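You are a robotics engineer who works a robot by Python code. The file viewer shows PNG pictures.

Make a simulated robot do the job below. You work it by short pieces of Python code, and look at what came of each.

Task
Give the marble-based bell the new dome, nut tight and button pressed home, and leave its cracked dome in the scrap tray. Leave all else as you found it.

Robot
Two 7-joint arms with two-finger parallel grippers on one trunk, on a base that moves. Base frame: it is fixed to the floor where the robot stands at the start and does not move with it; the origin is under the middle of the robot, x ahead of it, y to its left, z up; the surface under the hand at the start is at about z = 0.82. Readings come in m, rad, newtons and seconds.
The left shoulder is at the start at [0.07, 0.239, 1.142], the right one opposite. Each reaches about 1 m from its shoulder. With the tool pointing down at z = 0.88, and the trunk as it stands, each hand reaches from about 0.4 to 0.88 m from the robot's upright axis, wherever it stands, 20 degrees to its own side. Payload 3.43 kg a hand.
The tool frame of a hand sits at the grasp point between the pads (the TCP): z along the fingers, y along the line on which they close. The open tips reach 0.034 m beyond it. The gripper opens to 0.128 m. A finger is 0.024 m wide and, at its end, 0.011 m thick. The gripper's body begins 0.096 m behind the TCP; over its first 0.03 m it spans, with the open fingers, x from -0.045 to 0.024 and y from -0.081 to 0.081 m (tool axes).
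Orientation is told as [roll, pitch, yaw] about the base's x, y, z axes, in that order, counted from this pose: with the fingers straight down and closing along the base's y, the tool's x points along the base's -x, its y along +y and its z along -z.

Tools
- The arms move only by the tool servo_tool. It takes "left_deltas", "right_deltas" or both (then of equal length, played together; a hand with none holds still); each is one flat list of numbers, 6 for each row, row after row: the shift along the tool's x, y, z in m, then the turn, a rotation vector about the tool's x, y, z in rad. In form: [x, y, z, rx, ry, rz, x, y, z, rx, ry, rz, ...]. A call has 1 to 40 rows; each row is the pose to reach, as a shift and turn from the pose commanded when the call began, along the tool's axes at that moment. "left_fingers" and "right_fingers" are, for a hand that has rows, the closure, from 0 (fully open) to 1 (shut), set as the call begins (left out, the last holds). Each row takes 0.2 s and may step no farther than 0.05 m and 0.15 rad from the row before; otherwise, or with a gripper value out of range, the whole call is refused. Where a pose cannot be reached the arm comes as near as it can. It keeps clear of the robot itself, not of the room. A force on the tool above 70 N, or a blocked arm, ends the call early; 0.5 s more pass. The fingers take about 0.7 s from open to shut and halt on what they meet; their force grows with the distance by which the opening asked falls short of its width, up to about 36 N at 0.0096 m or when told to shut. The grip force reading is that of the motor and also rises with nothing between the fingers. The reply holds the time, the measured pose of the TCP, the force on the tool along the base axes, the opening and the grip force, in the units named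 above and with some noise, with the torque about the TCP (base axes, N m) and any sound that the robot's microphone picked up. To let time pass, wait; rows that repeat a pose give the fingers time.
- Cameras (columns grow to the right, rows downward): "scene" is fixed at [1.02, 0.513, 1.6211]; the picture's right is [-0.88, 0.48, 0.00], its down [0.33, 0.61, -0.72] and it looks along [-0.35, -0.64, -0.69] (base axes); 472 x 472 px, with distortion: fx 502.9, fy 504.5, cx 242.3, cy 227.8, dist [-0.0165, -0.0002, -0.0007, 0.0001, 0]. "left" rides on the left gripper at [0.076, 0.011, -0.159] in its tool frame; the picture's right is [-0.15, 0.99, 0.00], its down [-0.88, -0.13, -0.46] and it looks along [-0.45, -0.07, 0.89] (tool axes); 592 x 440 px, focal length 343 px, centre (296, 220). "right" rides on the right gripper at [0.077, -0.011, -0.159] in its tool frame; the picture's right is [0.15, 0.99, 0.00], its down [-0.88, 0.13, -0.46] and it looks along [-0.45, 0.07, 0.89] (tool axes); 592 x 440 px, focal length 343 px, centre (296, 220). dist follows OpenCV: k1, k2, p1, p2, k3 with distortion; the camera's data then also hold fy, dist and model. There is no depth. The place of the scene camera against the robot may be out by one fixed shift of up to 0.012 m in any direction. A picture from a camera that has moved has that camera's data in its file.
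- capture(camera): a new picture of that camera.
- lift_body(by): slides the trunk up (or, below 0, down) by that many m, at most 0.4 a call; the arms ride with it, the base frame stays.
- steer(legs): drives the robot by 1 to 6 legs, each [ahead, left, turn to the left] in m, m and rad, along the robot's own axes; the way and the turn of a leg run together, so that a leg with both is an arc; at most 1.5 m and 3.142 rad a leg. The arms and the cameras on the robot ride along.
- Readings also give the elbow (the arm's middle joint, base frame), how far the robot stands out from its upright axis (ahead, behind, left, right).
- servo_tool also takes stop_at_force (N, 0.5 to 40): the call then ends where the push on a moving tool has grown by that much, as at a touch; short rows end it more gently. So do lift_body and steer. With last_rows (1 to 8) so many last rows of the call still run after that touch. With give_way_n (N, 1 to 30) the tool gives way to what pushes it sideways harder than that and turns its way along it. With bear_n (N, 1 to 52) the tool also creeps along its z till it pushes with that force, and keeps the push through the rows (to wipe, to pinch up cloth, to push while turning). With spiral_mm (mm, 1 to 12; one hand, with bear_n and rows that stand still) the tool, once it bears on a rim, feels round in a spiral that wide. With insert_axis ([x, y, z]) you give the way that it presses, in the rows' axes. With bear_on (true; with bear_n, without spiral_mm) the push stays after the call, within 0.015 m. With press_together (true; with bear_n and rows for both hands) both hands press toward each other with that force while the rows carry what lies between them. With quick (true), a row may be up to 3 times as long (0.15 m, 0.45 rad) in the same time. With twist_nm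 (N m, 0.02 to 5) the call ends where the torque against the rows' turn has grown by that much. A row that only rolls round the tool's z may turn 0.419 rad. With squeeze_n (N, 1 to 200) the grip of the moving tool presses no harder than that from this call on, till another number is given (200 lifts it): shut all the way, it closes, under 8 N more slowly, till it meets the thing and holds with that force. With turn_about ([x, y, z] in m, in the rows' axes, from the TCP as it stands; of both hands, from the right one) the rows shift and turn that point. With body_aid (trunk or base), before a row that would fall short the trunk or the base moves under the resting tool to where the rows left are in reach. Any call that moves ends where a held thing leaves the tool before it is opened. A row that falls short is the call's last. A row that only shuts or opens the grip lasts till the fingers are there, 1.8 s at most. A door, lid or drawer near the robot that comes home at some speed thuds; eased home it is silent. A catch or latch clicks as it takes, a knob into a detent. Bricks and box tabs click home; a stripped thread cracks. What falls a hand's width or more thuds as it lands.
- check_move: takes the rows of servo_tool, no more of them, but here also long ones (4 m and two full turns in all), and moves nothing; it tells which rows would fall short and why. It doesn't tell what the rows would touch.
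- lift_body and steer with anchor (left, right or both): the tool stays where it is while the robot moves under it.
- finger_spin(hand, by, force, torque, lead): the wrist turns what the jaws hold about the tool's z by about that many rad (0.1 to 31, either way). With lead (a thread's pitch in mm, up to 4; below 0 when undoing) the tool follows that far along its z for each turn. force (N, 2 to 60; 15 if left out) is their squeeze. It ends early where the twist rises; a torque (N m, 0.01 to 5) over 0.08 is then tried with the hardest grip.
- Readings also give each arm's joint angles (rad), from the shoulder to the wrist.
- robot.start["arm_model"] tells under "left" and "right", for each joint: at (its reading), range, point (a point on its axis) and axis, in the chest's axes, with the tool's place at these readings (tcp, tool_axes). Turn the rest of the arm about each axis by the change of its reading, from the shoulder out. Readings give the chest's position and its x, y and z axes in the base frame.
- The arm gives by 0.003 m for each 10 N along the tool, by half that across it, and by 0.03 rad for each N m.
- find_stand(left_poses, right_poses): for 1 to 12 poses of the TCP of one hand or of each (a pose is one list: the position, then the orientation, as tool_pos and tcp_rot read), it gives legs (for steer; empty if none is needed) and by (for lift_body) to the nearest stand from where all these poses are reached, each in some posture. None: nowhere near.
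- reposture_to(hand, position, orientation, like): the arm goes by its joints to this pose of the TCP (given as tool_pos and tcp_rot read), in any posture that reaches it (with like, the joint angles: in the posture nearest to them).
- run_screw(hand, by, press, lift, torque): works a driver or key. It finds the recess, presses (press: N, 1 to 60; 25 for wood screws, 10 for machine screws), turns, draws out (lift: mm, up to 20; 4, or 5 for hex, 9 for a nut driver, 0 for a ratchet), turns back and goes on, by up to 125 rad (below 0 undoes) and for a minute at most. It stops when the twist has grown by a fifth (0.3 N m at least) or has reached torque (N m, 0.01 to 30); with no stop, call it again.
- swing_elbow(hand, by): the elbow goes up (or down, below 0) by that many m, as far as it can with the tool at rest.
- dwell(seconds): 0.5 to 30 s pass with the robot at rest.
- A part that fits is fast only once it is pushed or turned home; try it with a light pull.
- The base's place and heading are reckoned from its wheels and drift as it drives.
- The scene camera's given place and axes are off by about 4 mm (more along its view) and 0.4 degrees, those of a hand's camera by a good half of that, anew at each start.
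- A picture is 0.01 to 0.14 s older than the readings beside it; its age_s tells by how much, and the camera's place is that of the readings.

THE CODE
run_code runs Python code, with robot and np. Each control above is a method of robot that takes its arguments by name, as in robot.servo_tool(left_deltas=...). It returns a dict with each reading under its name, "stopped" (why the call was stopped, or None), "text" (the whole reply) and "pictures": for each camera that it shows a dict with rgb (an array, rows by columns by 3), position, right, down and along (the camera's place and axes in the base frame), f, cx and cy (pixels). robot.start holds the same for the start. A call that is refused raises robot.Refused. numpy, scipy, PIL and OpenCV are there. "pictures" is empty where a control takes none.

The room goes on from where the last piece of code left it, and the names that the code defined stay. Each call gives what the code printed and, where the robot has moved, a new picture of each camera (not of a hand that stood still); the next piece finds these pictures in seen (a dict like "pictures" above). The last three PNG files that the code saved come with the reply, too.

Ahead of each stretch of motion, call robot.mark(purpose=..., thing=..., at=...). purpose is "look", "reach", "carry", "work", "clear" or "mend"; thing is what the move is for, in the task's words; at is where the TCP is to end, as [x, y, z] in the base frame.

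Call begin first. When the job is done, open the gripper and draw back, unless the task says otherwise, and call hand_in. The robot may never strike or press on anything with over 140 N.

Request:
begin()

```text
The code runs in /workdir/runs/start0.
t: 0.0
left_tool_pos: [0.5219, 0.0244, 1.1006]
left_tcp_rot: [0.001, 0.0, 0.002]
left_wrist_force: [-0.1, 0.0, -0.3]
left_wrist_torque: [-0.01, 0.01, -0.01]
left_finger_gap: 0.1279
left_finger_force: 0.0
left_joint angles: [1.864, 0.34, -1.408, 1.794, -1.241, 1.754, -1.634]
left_elbow: [0.4621, 0.3527, 1.263]
right_tool_pos: [0.4613, -0.4143, 1.1602]
right_tcp_rot: [0.002, 0.001, -0.001]
right_wrist_force: [1.0, -0.4, -0.3]
right_wrist_torque: [0.02, 0.02, -0.01]
right_finger_gap: 0.1281
right_finger_force: 0.0
right_joint angles: [2.093, 1.168, -1.485, 1.929, -1.152, 2.012, -2.274]
right_elbow: [0.239, -0.6202, 1.2443]
trunk travel left (down, up): [-0.622, 0.318]
robot x, y, heading: [0.0011, 0.0013, -0.003]
stands out: [0.575, 0.299, 0.416, 0.698]
chest position: [0.005, -0.001, 1.1405]
chest axes: [[1.0, 0.0, -0.0037], [0.0, 1.0, 0.0015], [0.0037, -0.0015, 1.0]]
at 0 s; pictures: scene, right, left
```

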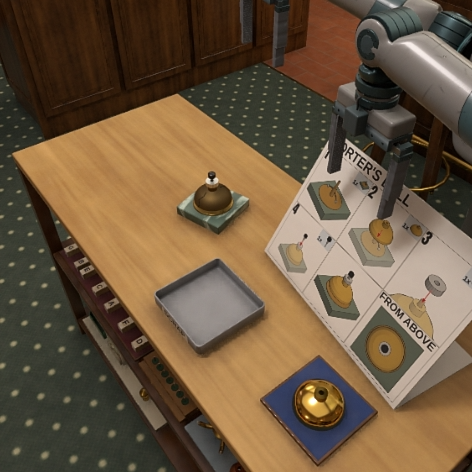

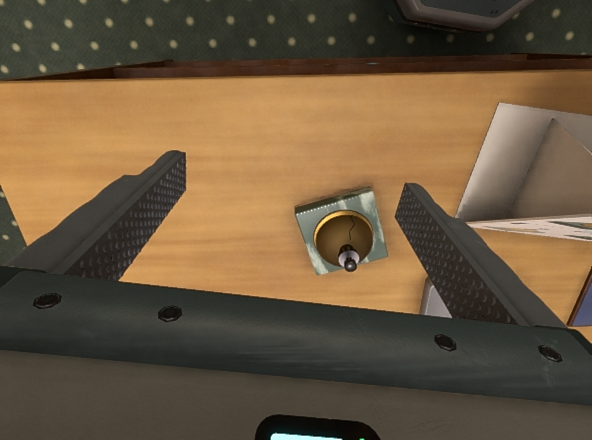

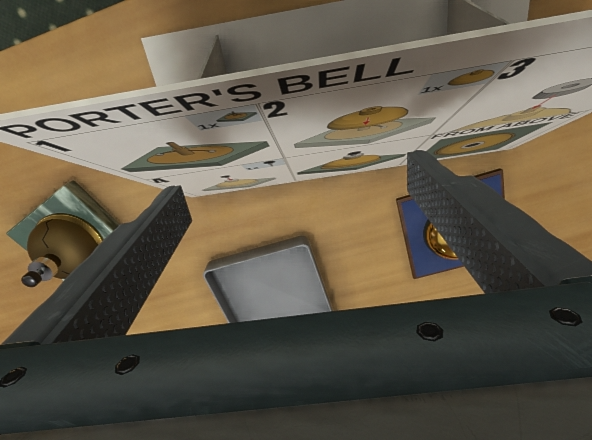

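```python
from PIL import Image
import cv2
P=robot.start["pictures"]
for k,v in P.items():
    print(k,{a:(b if a!='rgb' else b.shape) for a,b in v.items()})
def crop(p,box,s,name):
    im=Image.fromarray(p['rgb']).crop(box)
    im=im.resize((int(im.width*s),int(im.height*s)),Image.LANCZOS); im.save(name)
crop(P['scene'],(255,130,472,420),4.5,'a.png')
crop(P['scene'],(165,155,265,245),10,'b.png')
crop(P['right'],(285,175,405,290),8,'c.png')
print(robot.start.keys())
print(robot.start['arm_model'])
```

```text
scene {'position': array([1.02  , 0.513 , 1.6211]), 'right': array([-0.8793,  0.4762,  0.    ]), 'down': array([ 0.3282,  0.606 , -0.7247]), 'along': array([-0.3451, -0.6372, -0.6891]), 'f': 502.9, 'cx': 242.3, 'cy': 227.8, 'fy': 504.5, 'dist': array([-0.0165, -0.0002, -0.0007,  0.0001,  0.    ]), 'model': 'radial', 'age_s': 0.042, 'rgb': (472, 472, 3)}
right {'position': array([ 0.386 , -0.4247,  1.3182]), 'right': array([-1.465e-01,  9.892e-01,  4.000e-04]), 'down': array([0.8809, 0.1303, 0.4552]), 'along': array([ 0.4501,  0.067 , -0.8904]), 'f': 343.0, 'cx': 296.0, 'cy': 220.0, 'age_s': 0.019, 'rgb': (440, 592, 3)}
left {'position': array([0.4461, 0.0346, 1.2594]), 'right': array([ 0.1448,  0.9895, -0.    ]), 'down': array([ 0.8804, -0.1288,  0.4564]), 'along': array([ 0.4516, -0.0662, -0.8898]), 'f': 343.0, 'cx': 296.0, 'cy': 220.0, 'age_s': 0.042, 'rgb': (440, 592, 3)}
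dict_keys(['stopped', 'text', 't', 'left_tool_pos', 'left_tcp_rot', 'left_wrist_force', 'left_wrist_torque', 'left_finger_gap', 'left_finger_force', 'left_joint angles', 'left_elbow', 'right_tool_pos', 'right_tcp_rot', 'right_wrist_force', 'right_wrist_torque', 'right_finger_gap', 'right_finger_force', 'right_joint angles', 'right_elbow', 'trunk travel left (down, up)', 'robot x, y, heading', 'stands out', 'chest position', 'chest axes', 'pictures', 'arm_model'])
{'left': {'at': [1.86436, 0.33982, -1.409, 1.79333, -1.2411, 1.75406, -1.6338], 'range': [[-1.15192, 2.96706], [-0.40143, 2.56563], [-2.56563, 2.56563], [0.03491, 2.51327], [-2.86234, 2.86234], [-2.00713, 2.00713], [-3.00197, 3.00197]], 'point': [[0.0657, 0.165, 0.0004], [0.0657, 0.2411, 0.0003], [0.1816, 0.284, 0.0357], [0.4607, 0.3537, 0.1266], [0.4979, 0.252, 0.1571], [0.5121, 0.0275, 0.1993], [0.5125, 0.0274, 0.1443]], 'axis': [[0.0, -1.0, 0.0015], [-0.2929, 0.0014, 0.9561], [-0.9015, -0.3337, -0.2757], [0.3405, -0.1532, -0.9277], [-0.0618, 0.9809, -0.1847], [0.9979, 0.0641, 0.0067], [-0.0068, 0.0021, 1.0]], 'slides': [False, False, False, False, False, False, False], 'tcp': [0.5137, 0.027, -0.0367], 'tool_axes': [[-1.0, -0.0012, -0.0068], [-0.0012, 1.0, -0.0021], [0.0068, -0.0021, -1.0]]}, 'right': {'at': [2.09352, 1.16675, -1.48597, 1.92911, -1.15157, 2.01184, -2.27469], 'range': [[-1.15192, 2.96706], [-0.40143, 2.56563], [-2.56563, 2.56563], [0.03491, 2.51327], [-2.86234, 2.86234], [-2.00713, 2.00713], [-3.00197, 3.00197]], 'point': [[0.0657, -0.1616, 0.0008], [0.0657, -0.2378, 0.001], [0.1094, -0.3559, 0.0265], [0.2358, -0.6187, 0.1035], [0.3176, -0.568, 0.162], [0.451, -0.4101, 0.2603], [0.4513, -0.4102, 0.2053]], 'axis': [[0.0, -1.0, 0.0015], [0.5024, -0.0013, -0.8646], [0.3399, -0.9192, 0.1988], [-0.568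, -0.0321, 0.8224], [0.5828, 0.6899, 0.4295], [-0.762, 0.6475, -0.006], [0.0064, -0.0017, -1.0]], 'slides': [False, False, False, False, False, False, False], 'tcp': [0.4525, -0.4106, 0.0243], 'tool_axes': [[-1.0, 0.0004, -0.0064], [0.0004, 1.0, -0.0017], [0.0064, -0.0017, -1.0]]}}
at 0 s; pictures: a.png, b.png, c.png
```

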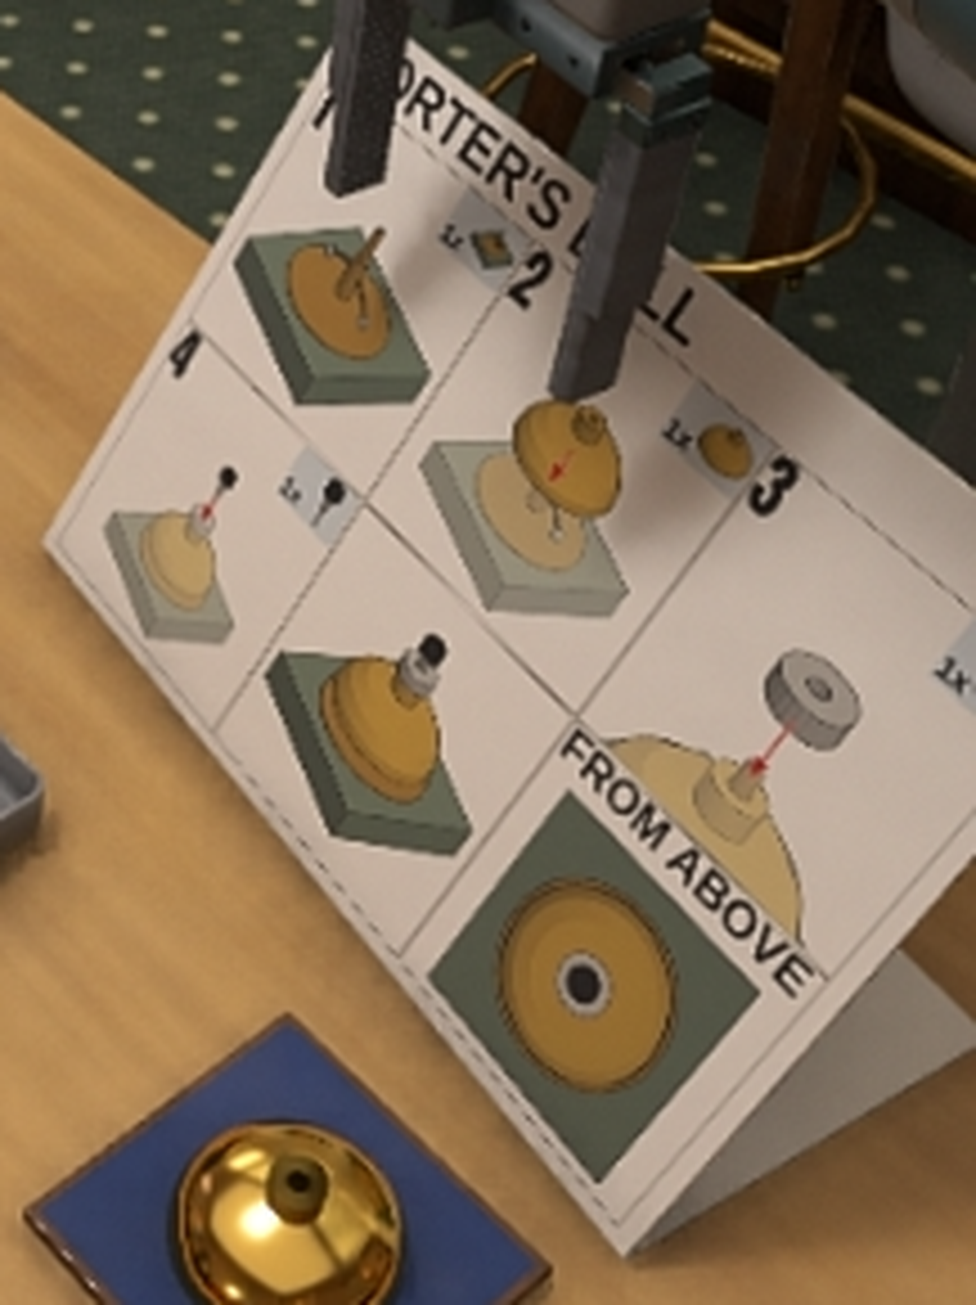

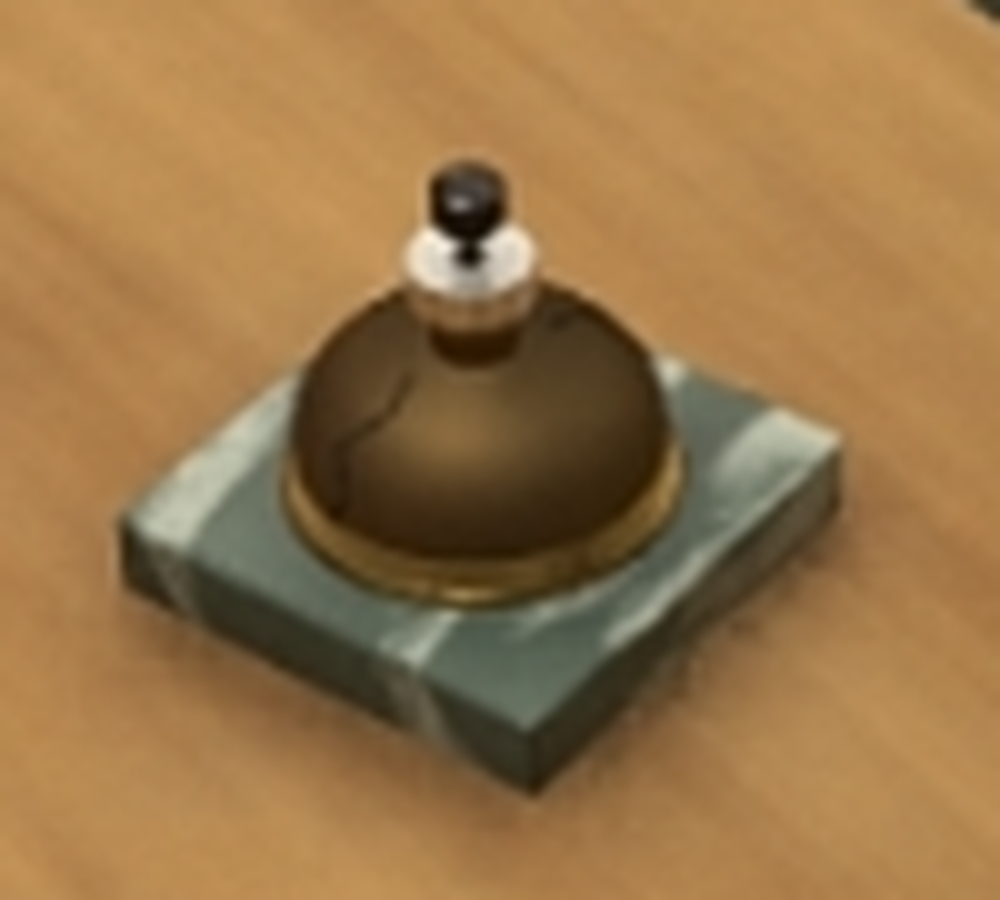

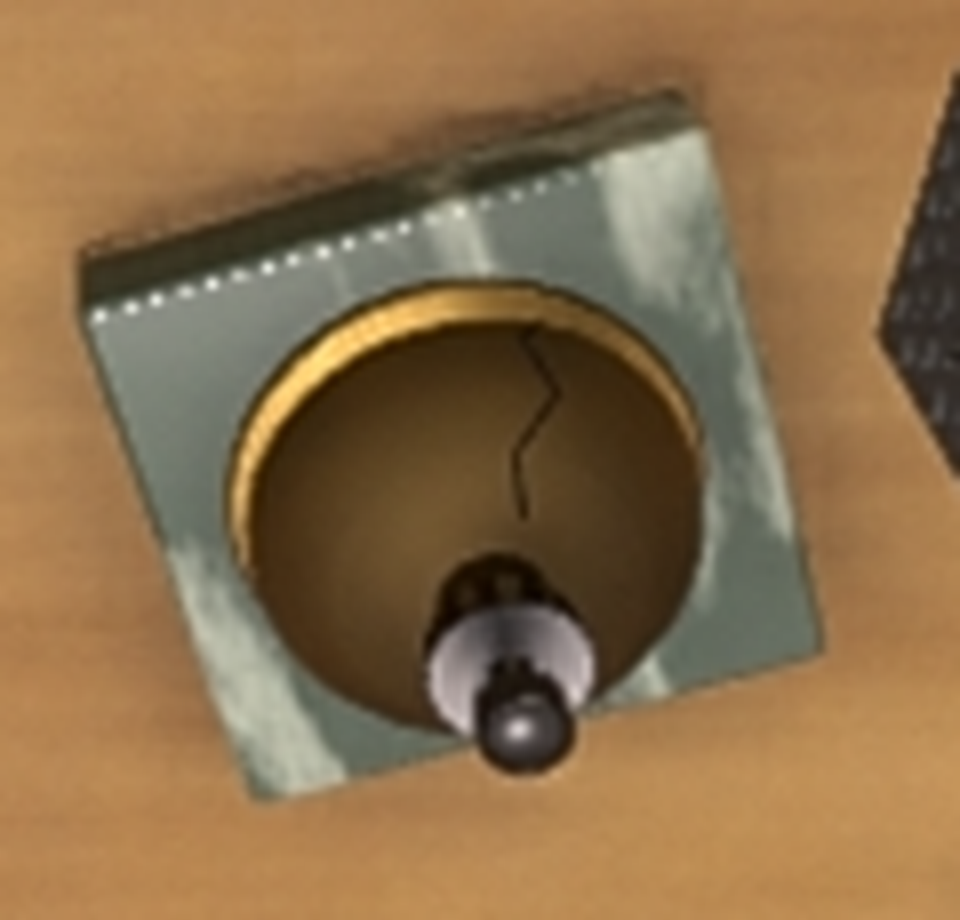

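```python
def ray(p,u,v):
    x=(u-p['cx'])/p['f']; y=(v-p['cy'])/p.get('fy',p['f'])
    if 'dist' in p and p['dist'] is not None:
        K=np.array([[p['f'],0,p['cx']],[0,p.get('fy',p['f']),p['cy']],[0,0,1]])
        x,y=cv2.undistortPoints(np.array([[[u,v]]],float),K,np.array(p['dist'],float))[0,0]
    d=x*np.array(p['right'])+y*np.array(p['down'])+np.array(p['along'])
    return np.array(p['position']),d/np.linalg.norm(d)
def onz(p,u,v,z):
    o,d=ray(p,u,v); return o+d*(z-o[2])/d[2]
def proj(p,X):
    X=np.atleast_2d(X)-np.array(p['position'])
    R=np.array([p['right'],p['down'],p['along']])
    c=X@R.T
    K=np.array([[p['f'],0,p['cx']],[0,p.get('fy',p['f']),p['cy']],[0,0,1]])
    d=np.array(p['dist'],float) if p.get('dist') is not None else np.zeros(5)
    uv,_=cv2.projectPoints(c.astype(float),np.zeros(3),np.zeros(3),K,d)
    return uv[:,0,:]
def tri(*obs):
    A=np.zeros((3,3));b=np.zeros(3);rs=[]
    for p,u,v in obs:
        o,d=ray(p,u,v);M=np.eye(3)-np.outer(d,d);A+=M;b+=M@o;rs.append((o,M))
    X=np.linalg.solve(A,b)
    return X.round(4),[round(float(np.linalg.norm(M@(X-o))),4) for o,M in rs]
S,Rr,L=P['scene'],P['right'],P['left']
def sc(u,v): return (S,165+u/10-.5,155+v/10-.5)
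def rc(u,v): return (Rr,285+u/8-.5,175+v/8-.5)
print('button',tri(sc(468,195),rc(525,725)))
print('nut top',tri(sc(470,258),rc(511,675)))
print('corner a',tri(sc(120,522),rc(252,800)))
print('corner b',tri(sc(533,732),rc(825,652)))
print('corner c',tri(sc(842,437),rc(705,125)))
print('corner c bottom',tri(sc(840,503),rc(683,90)))
crop(L,(0,170,140,300),7,'a.png')
crop(S,(140,245,390,472),4.5,'b.png')
crop(L,(190,150,520,330),3.5,'c.png')
```

```text
button (array([ 0.6469, -0.3135,  0.9258]), [0.0046, 0.0046])
nut top (array([ 0.6477, -0.3132,  0.9085]), [0.0043, 0.0043])
corner a (array([ 0.7292, -0.3418,  0.8407]), [0.0038, 0.0038])
corner b (array([ 0.6749, -0.2315,  0.8411]), [0.0042, 0.0042])
corner c (array([ 0.5643, -0.286 ,  0.8429]), [0.0049, 0.0049])
corner c bottom (array([ 0.5651, -0.2858,  0.8226]), [0.0047, 0.0047])
at 0 s; pictures: a.png, b.png, c.png
```

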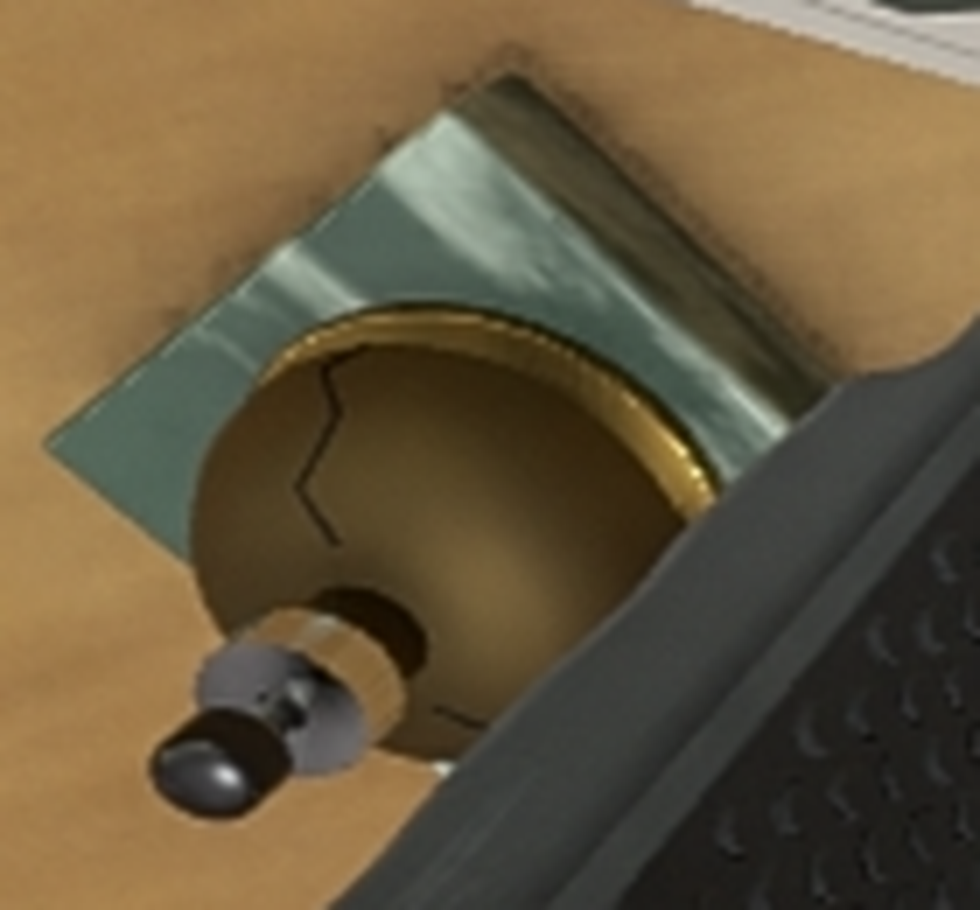

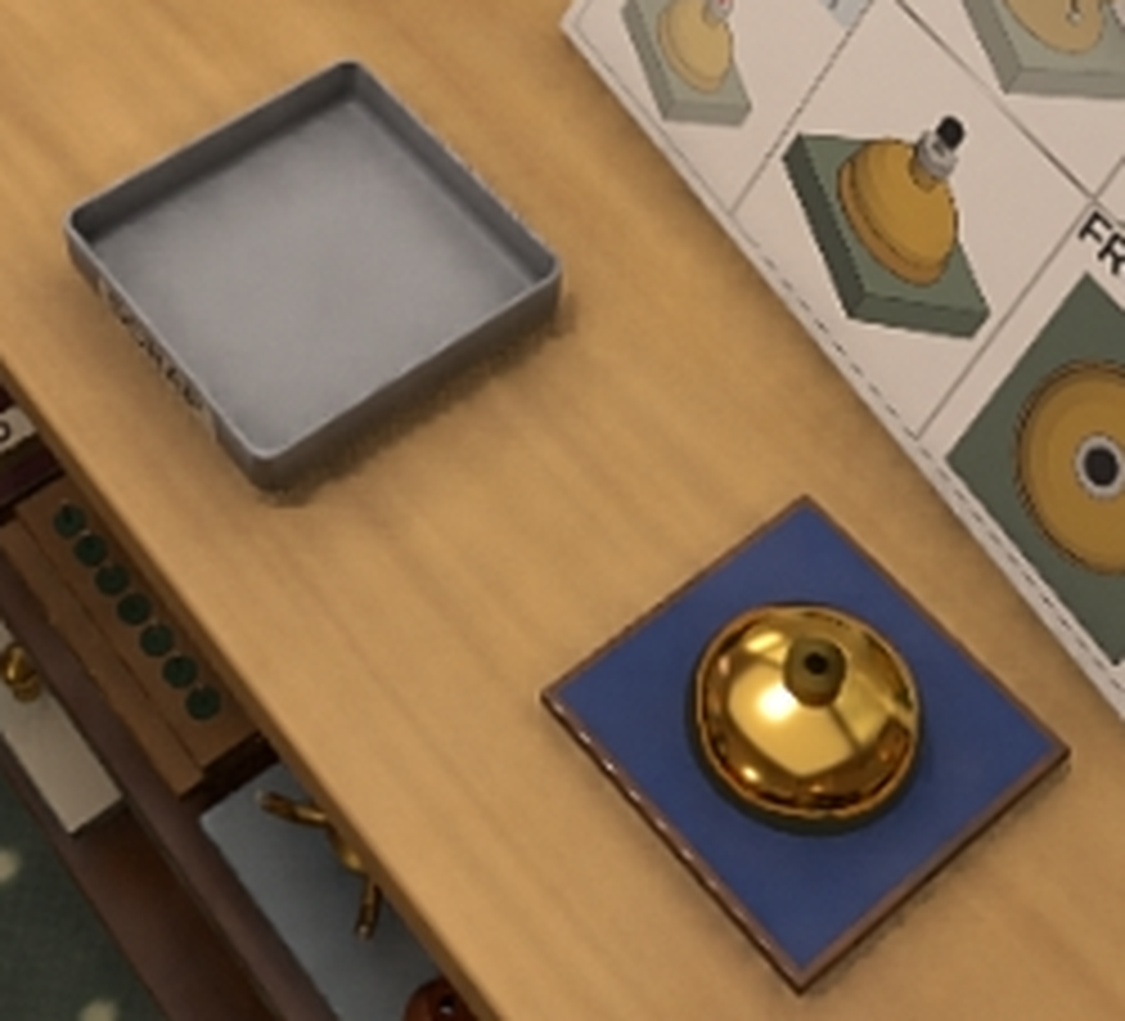

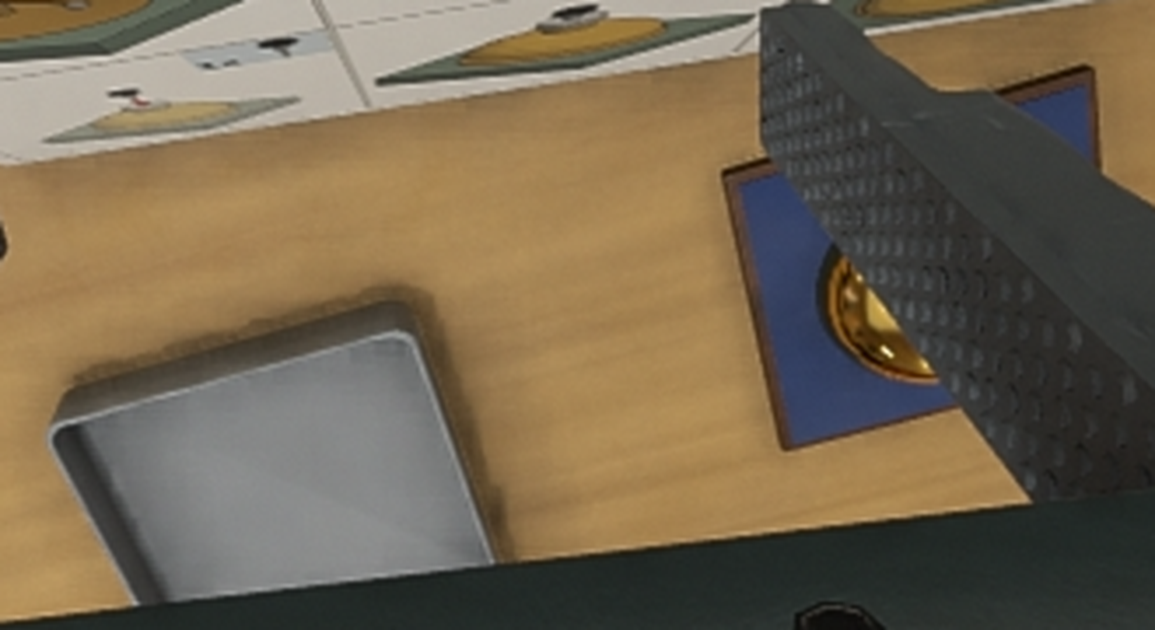

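```python
def lc(u,v): return (L,0+u/7-.5,170+v/7-.5)
print('button',tri(lc(210,775),rc(525,730)))
print('nut top',tri(lc(280,708),rc(511,675)))
print('corner c',tri(lc(447,112),rc(705,125)))
print('corner c bottom',tri(lc(513,73),rc(683,90)))
print('corner d',tri(lc(45,445),rc(82,322)))
def sb(u,v): return (S,140+u/4.5-.5,245+v/4.5-.5)
def lb(u,v): return (L,190+u/3.5-.5,150+v/3.5-.5)
print('pad corner near -y',tri(sb(805,495),lb(723,177)))
print('pad corner far -y',tri(sb(541,695),lb(785,450)))
print('pad corner near +y',tri(sb(1070,750),lb(1092,72)))
print('tray near -y',tri(sb(347,60),lb(52,430)))
print('tray near +y',tri(sb(560,268),lb(410,333)))
for n,q in [('tray far -y',sb(66,222)),('tray far +y',sb(262,460)),('tn',sb(347,60)),('tn',sb(560,268))]: print(n,onz(*q,0.85))
print('pad far',onz(*sb(800,987),0.826))
print('newdome rim',onz(*sb(808,712),0.83),onz(*sb(695,712),0.83),onz(*sb(920,712),0.83))
for z in (.86,.87,.88): print(onz(*sb(817,662),z))
# card
print('card bottom',onz(S,265,250,.82),onz(S,394,409,.82))
print('card top -y',tri((S,332,134),(Rr,466,221)))
print('card back', onz(Rr,499,102,.82),onz(L,141,38,.82),onz(L,528,0,.82))
print('table',onz(S,12,154,.82),onz(S,178,94,.82),onz(S,250,471,.82),onz(Rr,0,81,.82),onz(Rr,591,69,.82))
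```

```text
button (array([ 0.6435, -0.312 ,  0.9307]), [0.0026, 0.0026])
nut top (array([ 0.6433, -0.312 ,  0.9129]), [0.002, 0.002])
corner c (array([ 0.5609, -0.2844,  0.8466]), [0.002, 0.002])
corner c bottom (array([ 0.5615, -0.2843,  0.8261]), [0.0015, 0.0015])
corner d (array([ 0.6159, -0.3926,  0.8485]), [0.001, 0.001])
pad corner near -y (array([0.6573, 0.1403, 0.8272]), [0.0037, 0.0037])
pad corner far -y (array([0.7942, 0.1652, 0.8281]), [0.004, 0.004])
pad corner near +y (array([0.6332, 0.2768, 0.8292]), [0.004, 0.004])
tray near -y (array([ 0.7231, -0.1443,  0.8473]), [0.0029, 0.0029])
tray near +y (array([0.6969, 0.01  , 0.8499]), [0.0038, 0.0038])
tray far -y [ 0.87461607 -0.1177088   0.85      ]
tray far +y [0.85007875 0.03216244 0.85      ]
tn [ 0.7244809  -0.14562484  0.85      ]
tn [0.69820409 0.0061253  0.85      ]
pad far [0.77104546 0.29610959 0.826     ]
newdome rim [0.71275818 0.2158258  0.83      ] [0.7497446  0.19571397 0.83      ] [0.67609413 0.23579525 0.83      ]
[0.71042703 0.21261545 0.86      ]
[0.71449447 0.21656217 0.87      ]
[0.71856191 0.22050888 0.88      ]
card bottom [ 0.60850352 -0.1414746   0.82      ] [0.60452323 0.28181542 0.82      ]
card top -y (array([ 0.4683, -0.2156,  1.0369]), [0.05, 0.05])
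card back [ 0.41472118 -0.13550779  0.82      ] [ 0.4146637  -0.13813952  0.82      ] [0.44047156 0.28938695 0.82      ]
table [ 1.03507216 -0.78592715  0.82      ] [ 0.5044713  -0.87235935  0.82      ] [0.86626628 0.25398034 0.82      ] [ 0.4877251  -0.81366229  0.82      ] [ 0.35689703 -0.03160095  0.82      ]
at 0 s; pictures: none, as the robot has not moved
```

```python
def plane_from_line(p,a,b):
    o,d1=ray(p,*a);_,d2=ray(p,*b);n=np.cross(d1,d2);return o,n/np.linalg.norm(n)
o,n=plane_from_line(L,(0,113),(591,10))
for uv in [(255+405/4.5,130+38/4.5),(255+975/4.5,130+455/4.5)]:
    o2,d=ray(S,*uv); print('card top',o2+d*((o-o2)@n)/(d@n))
crop(Rr,(380,0,592,340),3.5,'a.png')
crop(L,(0,0,592,220),2.2,'b.png')
for lp,rp in [([[.645,-.313,.95,0,0,0],[.645,-.313,1.02,0,0,0]],[[.713,.217,.89,0,0,0],[.785,-.055,.89,0,0,0],[.645,-.313,.92,0,0,0]]),
              ([[.713,.217,.89,0,0,0],[.785,-.055,.89,0,0,0],[.645,-.313,.92,0,0,0]],[[.645,-.313,.95,0,0,0],[.645,-.313,1.02,0,0,0]])]:
    r=robot.find_stand(left_poses=lp,right_poses=rp); print(r['text'] if r else r)
```

```text
card top [ 0.45517251 -0.11409994  1.07790658]
card top [0.45100175 0.19600104 1.09126223]
legs: None
by: None
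legs: [[0.075, -0.225, 0.0]]
by: 0.0
at 0 s; pictures: scene, a.png, b.png
```

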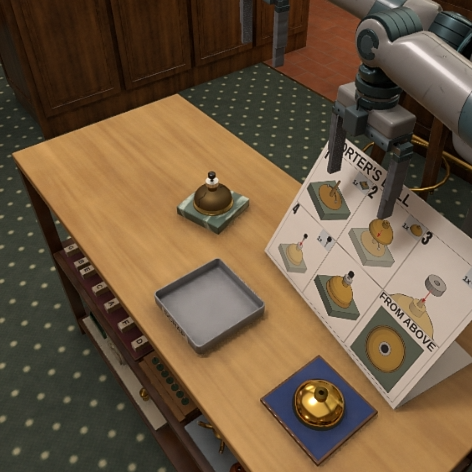

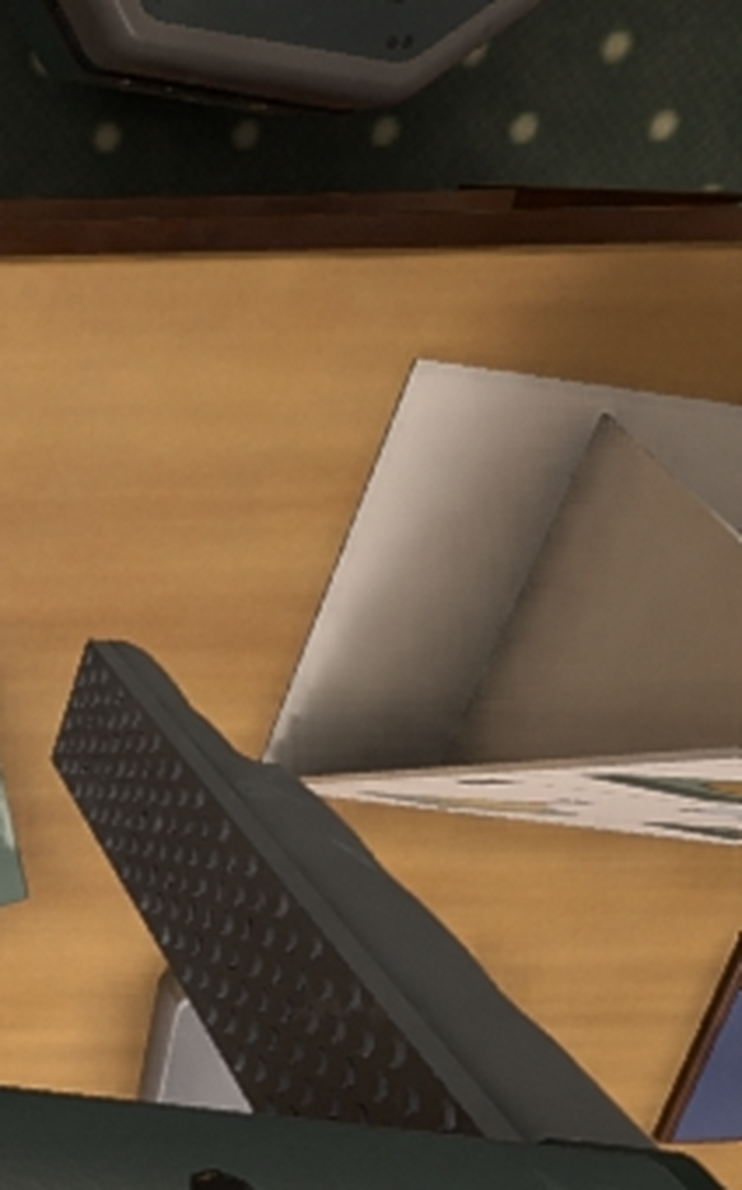

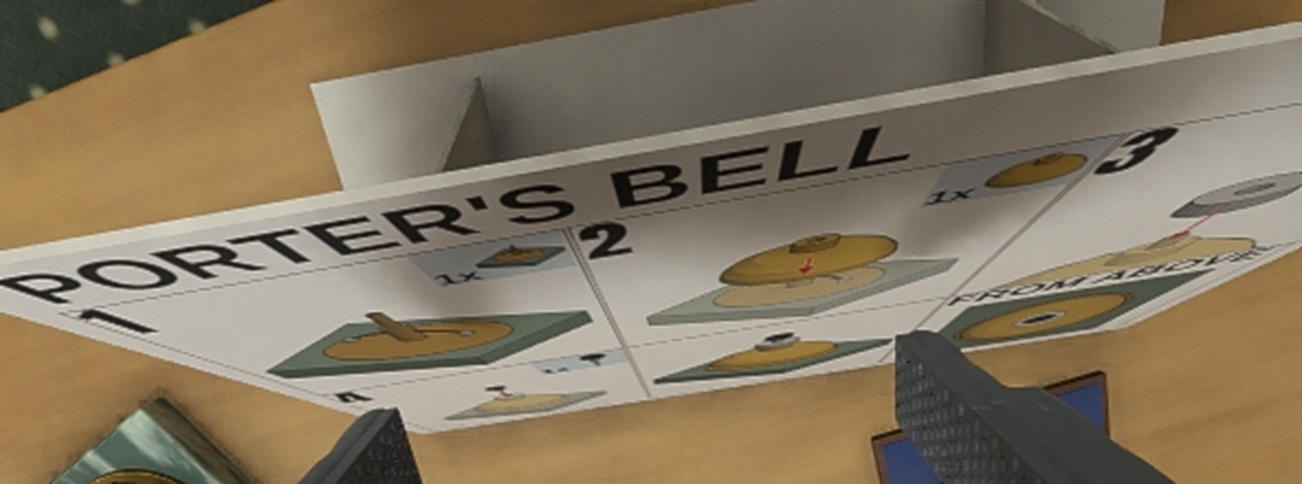

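```python
from scipy.spatial.transform import Rotation as Ro
from scipy.optimize import least_squares
np.set_printoptions(precision=4,suppress=True)
R0=np.diag([-1.,1,-1])
def Rof(rpy): return Ro.from_euler('xyz',rpy).as_matrix()@R0
AM=robot.start['arm_model']
def fk(h,q):
    m=AM[h];R=np.eye(3);t=np.zeros(3);pts=[]
    for i in range(7):
        p=np.array(m['point'][i]);a=np.array(m['axis'][i]);a/=np.linalg.norm(a)
        pts.append(R@p+t)
        Ri=Ro.from_rotvec(a*(q[i]-m['at'][i])).as_matrix()
        t=R@(p-Ri@p)+t;R=R@Ri
    return R@np.array(m['tcp'])+t,R@np.array(m['tool_axes']).T,np.array(pts)
for z in (0.1,0.2,0.3): print('base corners',z,onz(Rr,493,29,z),onz(Rr,407,23,z),onz(Rr,533,0,z))
for z in (0.2,0.5,0.7): print('table low edge',z,onz(Rr,500,53,z),onz(Rr,590,54,z))
m=AM['left'];pp=np.array(m['point']);print(np.linalg.norm(pp[3]-pp[1]),np.linalg.norm(pp[5]-pp[3]))
def ik(h,pos,R,chest,q0,ez=None):
    lo,hi=np.array(AM[h]['range']).T
    def f(q):
        p,Rq,pts=fk(h,q)
        r=[*(100*(p+chest-pos)),*(30*Ro.from_matrix(Rq@R.T).as_rotvec()),*(0.02*(q-q0))]
        return r
    s=least_squares(f,np.clip(q0,lo+1e-3,hi-1e-3),bounds=(lo,hi));p,Rq,pts=fk(h,s.x)
    return s.x,np.linalg.norm(p+chest-pos),pts+chest
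for ch in ([0.025,-0.17,1.26],[0.035,-0.2,1.26],[0.045,-0.22,1.28]):
    print(ch);q=np.array(AM['left']['at'])
    for t in ([.645,-.313,1.0],[.645,-.313,.925],[.78,-.055,.89],[.713,.217,.89],[.72,-.2,.855]):
        q,e,pts=ik('left',np.array(t),Rof([0,0,0]),np.array(ch),q);print(t,q.round(2),round(e,4),pts[3])
```

```text
base corners 0.1 [0.2533 0.1746 0.1   ] [ 0.2768 -0.0944  0.1   ] [0.1633 0.2626 0.1   ]
base corners 0.2 [0.2642 0.1254 0.2   ] [ 0.2858 -0.1215  0.2   ] [0.1815 0.2062 0.2   ]
base corners 0.3 [0.2751 0.0762 0.3   ] [ 0.2947 -0.1486  0.3   ] [0.1998 0.1498 0.3   ]
table low edge 0.2 [0.3197 0.1706 0.2   ] [0.2835 0.4331 0.2   ]
table low edge 0.5 [0.3375 0.0109 0.5   ] [0.311 0.203 0.5  ]
table low edge 0.7 [ 0.3493 -0.0956  0.7   ] [0.3293 0.0496 0.7   ]
0.4297155454483815 0.33813265148459115
[0.025, -0.17, 1.26]
[0.645, -0.313, 1.0] [ 1.57 -0.1  -1.65  1.18 -1.54  1.5  -1.87] 0.0 [ 0.5141 -0.0021  1.259 ]
[0.645, -0.313, 0.925] [ 1.47 -0.11 -1.71  1.14 -1.61  1.41 -1.89] 0.0 [ 0.5107 -0.0074  1.2147]
[0.78, -0.055, 0.89] [ 1.43  0.23 -1.7   0.94 -1.58  1.36 -2.42] 0.0 [0.5107 0.1366 1.1971]
[0.713, 0.217, 0.89] [ 1.44  0.78 -1.72  1.29 -1.6   1.31 -2.62] 0.0 [0.4142 0.3498 1.2122]
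[0.72, -0.2, 0.855] [ 1.37  0.03 -1.73  0.99 -1.65  1.33 -2.16] 0.0 [0.5111 0.0529 1.1732]
[0.035, -0.2, 1.26]
[0.645, -0.313, 1.0] [ 1.57 -0.01 -1.65  1.31 -1.55  1.5  -1.83] 0.0 [0.5288 0.0037 1.2589]
[0.645, -0.313, 0.925] [ 1.47 -0.02 -1.71  1.27 -1.62  1.42 -1.84] 0.0 [ 0.5259 -0.0011  1.2147]
[0.78, -0.055, 0.89] [ 1.43  0.31 -1.7   1.03 -1.6   1.36 -2.41] 0.0 [0.514  0.1409 1.1982]
[0.713, 0.217, 0.89] [ 1.43  0.83 -1.71  1.3  -1.6   1.31 -2.67] 0.0 [0.4088 0.3368 1.2124]
[0.72, -0.2, 0.855] [ 1.37  0.12 -1.72  1.11 -1.67  1.33 -2.12] 0.0 [0.5211 0.0607 1.1734]
[0.045, -0.22, 1.28]
[0.645, -0.313, 1.0] [ 1.54  0.04 -1.66  1.39 -1.58  1.48 -1.79] 0.0 [0.54   0.0069 1.2668]
[0.645, -0.313, 0.925] [ 1.44  0.03 -1.72  1.35 -1.66  1.4  -1.81] 0.0 [0.536  0.0011 1.2224]
[0.78, -0.055, 0.89] [ 1.4   0.36 -1.71  1.08 -1.62  1.33 -2.4 ] 0.0 [0.517  0.141  1.2082]
[0.713, 0.217, 0.89] [ 1.4   0.86 -1.71  1.3  -1.61  1.28 -2.7 ] 0.0 [0.4082 0.326  1.2238]
[0.72, -0.2, 0.855] [ 1.35  0.17 -1.73  1.17 -1.7   1.31 -2.11] 0.0 [0.5269 0.0623 1.1817]
at 0 s; pictures: none, as the robot has not moved
```

```python
def overlay(p,polys,box,s,name):
    im=np.array(Image.fromarray(p['rgb']).crop(box).resize((int((box[2]-box[0])*s),int((box[3]-box[1])*s)),Image.BICUBIC))
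    cols=[(0,255,0),(255,0,0),(0,255,255),(255,255,0),(255,0,255)]
    for i,X in enumerate(polys):
        uv=(proj(p,X)+.5-np.array(box[:2]))*s-.5
        cv2.polylines(im,[(uv*16).astype(np.int32)],False,cols[i%5],1,cv2.LINE_AA,4)
    Image.fromarray(im).save(name)
def circ(x,y,z,r,n=60):
    a=np.linspace(0,2*np.pi,n);return np.c_[x+r*np.cos(a),y+r*np.sin(a),np.full(n,z)]
Sb=dict(S);Sb['rgb']=(255*(S['rgb']/255.)**0.6).astype(np.uint8)
overlay(Sb,[circ(0,0,0,.32),circ(.02,-.2,0,.32),circ(.02,-.2,0.25,.32)],(220,0,472,260),4,'a.png')
print(onz(S,440,189,0),onz(S,270,62,0),onz(S,45,140,0))
print([onz(S,u,v,0.25) for u,v in [(448,172),(425,190),(440,152)]])
```

```text
[-0.815  -0.7571  0.    ] [-0.7842 -2.4018  0.    ] [ 0.8577 -2.167   0.    ]
[array([-0.6512, -0.6334,  0.25  ]), array([-0.47  , -0.5871,  0.25  ]), array([-0.7318, -0.7652,  0.25  ])]
at 0 s; pictures: a.png
```

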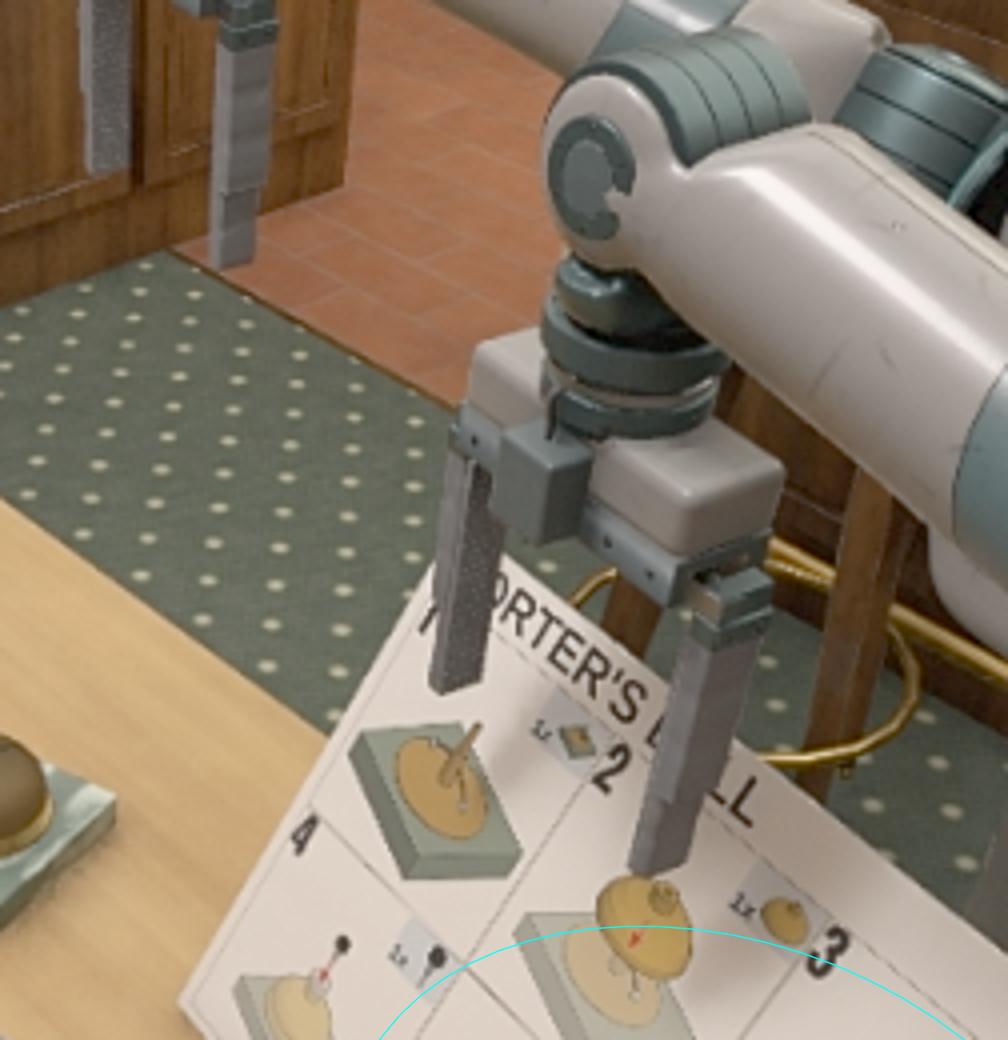

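```python
ST={}
def keep(r,show=True):
    global ST
    ST={**ST,**{k:v for k,v in r.items() if k not in('pictures',)}}
    if show: print(r['text'])
    return r
keep(robot.start,False)
robot.mark(purpose="reach",thing="the bell's button",at=[0.644,-0.312,0.952])
r=keep(robot.lift_body(by=0.14,anchor='both'))
if not r['stopped']:
    r=keep(robot.steer(legs=[[0.02,-0.2,0.0]],anchor='both'))
```

```text
t: 2.5
left_tool_pos: [0.5219, 0.0234, 1.1002]
left_tcp_rot: [0.001, 0.002, 0.002]
left_wrist_force: [1.1, 0.6, -0.1]
left_wrist_torque: [0.01, 0.02, 0.02]
left_finger_gap: 0.1279
left_finger_force: 0.0
left_joint angles: [1.676, 0.363, -1.539, 1.915, -1.457, 1.602, -1.585]
left_elbow: [0.4825, 0.3599, 1.3224]
right_tool_pos: [0.4616, -0.414, 1.1589]
right_tcp_rot: [0.002, 0.001, -0.001]
right_wrist_force: [0.4, -0.2, -1.1]
right_wrist_torque: [0.04, 0.05, -0.01]
right_finger_gap: 0.1281
right_finger_force: 0.0
right_joint angles: [1.883, 1.279, -1.59, 2.115, -1.346, 1.761, -2.283]
right_elbow: [0.2177, -0.6396, 1.3264]
trunk travel left (down, up): [-0.762, 0.178]
robot x, y, heading: [0.0011, 0.0013, -0.003]
stands out: [0.578, 0.299, 0.42, 0.716]
chest position: [0.0036, -0.002, 1.2788]
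chest axes: [[1.0, 0.0, -0.0036], [0.0, 1.0, 0.0015], [0.0036, -0.0015, 1.0]]
t: 7.0
left_tool_pos: [0.5208, 0.0259, 1.1006]
left_tcp_rot: [0.004, 0.0, 0.007]
left_wrist_force: [0.0, -0.2, 0.1]
left_wrist_torque: [0.0, 0.01, 0.01]
left_finger_gap: 0.1279
left_finger_force: 0.1
left_joint angles: [1.663, 0.848, -1.522, 2.143, -1.457, 1.637, -1.84]
left_elbow: [0.3946, 0.3397, 1.3103]
right_tool_pos: [0.4613, -0.4127, 1.1611]
right_tcp_rot: [0.002, 0.001, 0.004]
right_wrist_force: [0.5, -0.1, 0.4]
right_wrist_torque: [-0.03, 0.02, -0.01]
right_finger_gap: 0.1281
right_finger_force: 0.1
right_joint angles: [1.876, 0.857, -1.569, 2.288, -1.267, 1.614, -1.703]
right_elbow: [0.3839, -0.7398, 1.3752]
trunk travel left (down, up): [-0.762, 0.178]
robot x, y, heading: [0.0208, -0.2017, 0.004]
stands out: [0.55, 0.299, 0.609, 0.612]
chest position: [0.0249, -0.2021, 1.2824]
chest axes: [[1.0, 0.0031, -0.0035], [-0.0031, 1.0, 0.0005], [0.0035, -0.0005, 1.0]]
at 7 s; pictures: scene
```

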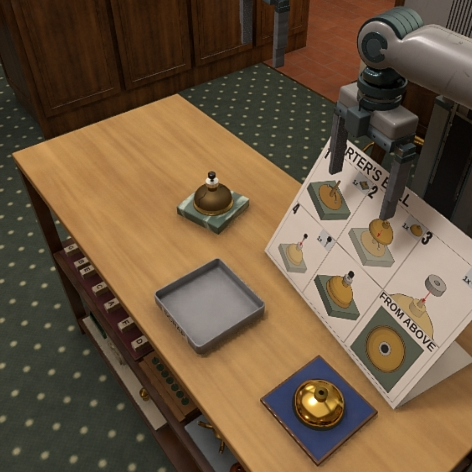

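```python
PIC={}
def cap(c,name=None):
    r=robot.capture(camera=c);keep(r,False);p=r['pictures'][c]
    p=dict(p)
    if c!='scene':
        p['tcp']=np.array(ST[c+'_tool_pos']);p['rot']=np.array(ST[c+'_tcp_rot']);p['gap']=ST[c+'_finger_gap']
    if name: PIC[name]=p
    return p
cap('right','r1');cap('left','l1');cap('scene','s1')
def pose(h): return np.array(ST[h+'_tool_pos']),Rof(ST[h+'_tcp_rot'])
CMD={h:pose(h) for h in('left','right')}
def rows_from(h,poses):
    p0,Rc=CMD[h];out=[]
    for p,R in poses:
        out+=[*(Rc.T@(np.array(p)-p0)),*Ro.from_matrix(Rc.T@R).as_rotvec()]
    return [float(x) for x in out]
def path(h,way,rpy=None,v=0.04,w=0.12,n=None,rnd=0.03):
    """smooth path through way points (corners rounded), eased at both ends"""
    p0,Rc=CMD[h];R1=Rc if rpy is None else Rof(rpy)
    W=[p0]+[np.array(x,float) for x in np.atleast_2d(way)]
    pts=[W[0]]
    for i in range(1,len(W)-1):
        a,b,c=W[i-1],W[i],W[i+1];la,lc_=np.linalg.norm(b-a),np.linalg.norm(c-b)
        s=b+(a-b)/la*min(rnd,la/2);e=b+(c-b)/lc_*min(rnd,lc_/2)
        for t in np.linspace(0,1,10): pts.append((1-t)**2*s+2*t*(1-t)*b+t*t*e)
    pts.append(W[-1]);pts=np.array(pts)
    d=np.r_[0,np.cumsum(np.linalg.norm(np.diff(pts,axis=0),axis=1))]
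    rv=Ro.from_matrix(Rc.T@R1).as_rotvec()
    if n is None: n=int(max(2,np.ceil(1.3*max(d[-1]/v,np.linalg.norm(rv)/w))))
    t=np.linspace(0,1,201);vel=np.clip(np.minimum(t,1-t)/0.23,0,1);s=np.cumsum(vel);s/=s[-1]
    out=[]
    for k in range(1,n+1):
        u=np.interp(k/n,t,s)
        out.append((np.array([np.interp(u*d[-1],d,pts[:,j]) for j in range(3)]) if d[-1]>1e-9 else W[-1],Rc@Ro.from_rotvec(rv*u).as_matrix()))
    return out
def clo(gap): return float(np.clip(1-gap/0.128,0,1))
def brief(r,hs):
    skip=('joint angles','trunk travel','stands out','chest axes','robot x')
    oth=[x for x in('left','right') if x not in hs]
    for l in r['text'].split('\n'):
        if any(s in l for s in skip) or any(l.startswith(o+'_') for o in oth): continue
        print(l)
def run(plans,gaps={},**kw):
    a={}
    for h,ps in plans.items(): a[h+'_deltas']=rows_from(h,ps)
    for h,g in gaps.items():
        if g is not None: a[h+'_fingers']=clo(g)
    r=robot.servo_tool(**a,**kw);keep(r,False);brief(r,list(plans))
    for h,ps in plans.items():
        CMD[h]=ps[-1] if not r['stopped'] and not any(k in kw for k in('bear_n','give_way_n')) else pose(h)
    return r
def go(h,way,rpy=None,gap=None,v=0.04,n=None,hold=0,rnd=0.03,**kw):
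    ps=path(h,way,rpy,v=v,n=n,rnd=rnd);ps+=[ps[-1]]*hold
    return run({h:ps},{h:gap},**kw)
robot.mark(purpose="reach",thing="the bell's button",at=[0.644,-0.312,0.952])
r=go('right',[[0.644,-0.312,1.0]],[0,0,0],gap=0.05)
p=cap('right','r2')
crop(p,(200,60,420,260),5,'a.png')
```

```text
t: 9.9
right_tool_pos: [0.6435, -0.3142, 1.0011]
right_tcp_rot: [0.002, 0.003, 0.002]
right_wrist_force: [0.4, -0.3, 0.4]
right_wrist_torque: [0.0, -0.04, -0.02]
right_finger_gap: 0.0504
right_finger_force: 0.1
right_elbow: [0.4836, -0.6121, 1.2791]
right joints allow a turn about the tool's z of: [4.887, -1.047]
chest position: [0.0261, -0.1999, 1.2806]
at 10 s; pictures: scene, right, a.png
```

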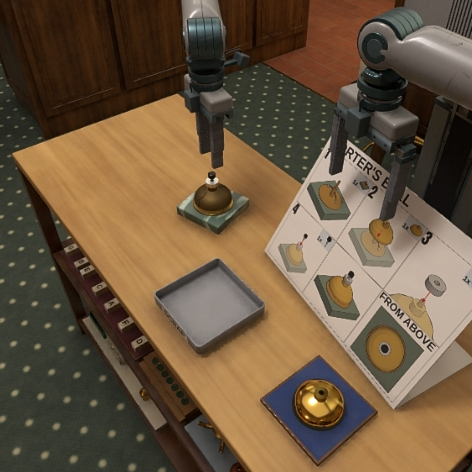

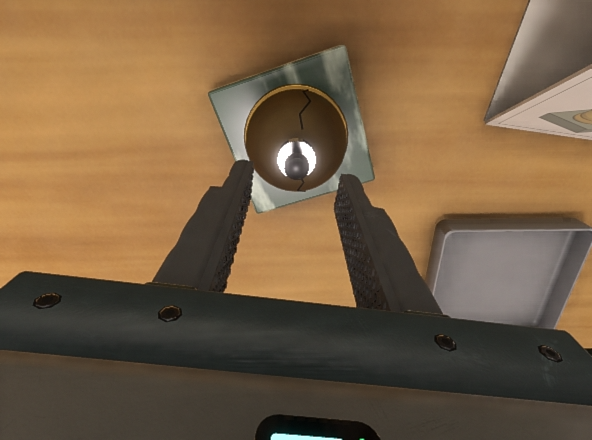

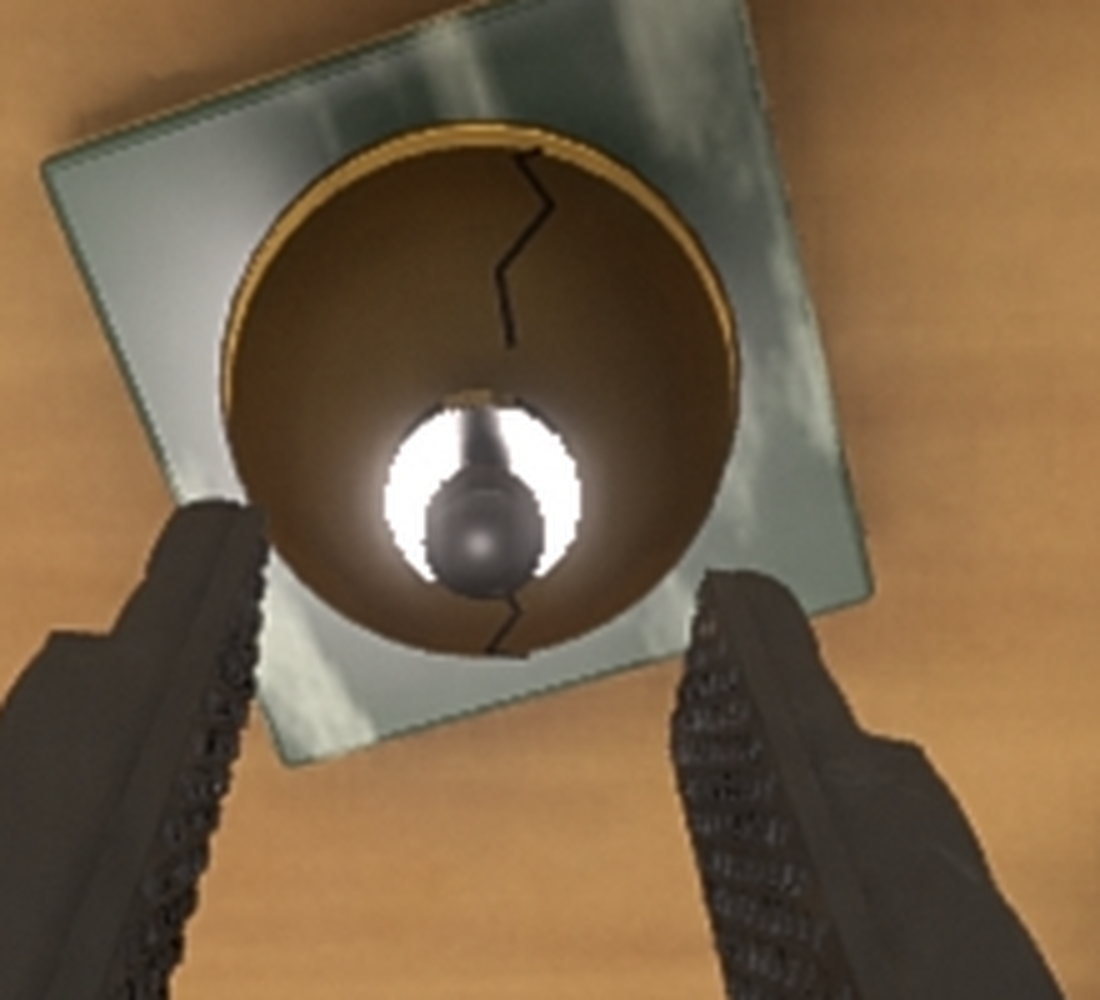

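```python
def fingers(p):
    R=Rof(p['rot']);g=p['gap']/2;out=[]
    for s in(-1,1):
        q=np.array([[.012,s*g,-.03],[.012,s*g,.034],[-.012,s*g,.034],[-.012,s*g,-.03]])
        out.append(q@R.T+p['tcp'])
    return out
def sq(cx,cy,z,a,ang):
    t=ang+np.pi/4+np.arange(5)*np.pi/2;return np.c_[cx+a/np.sqrt(2)*np.cos(t),cy+a/np.sqrt(2)*np.sin(t),np.full(5,z)]
bx,by=0.644,-0.312
def bell(bx,by,dz=0): return [sq(bx,by,.842+dz,.121,0.46),circ(bx,by,.91+dz,.0145),circ(bx,by,.927+dz,.008)]
overlay(PIC['r2'],bell(bx,by)+fingers(PIC['r2']),(195,30,395,230),6,'a.png')
overlay(PIC['r1'],bell(bx,by)+fingers(PIC['r1']),(160,135,430,290),5,'b.png')
overlay(PIC['l1'],bell(bx,by)+fingers(PIC['l1']),(0,135,430,300),3.5,'c.png')
```

```text
at 10 s; pictures: a.png, b.png, c.png
```

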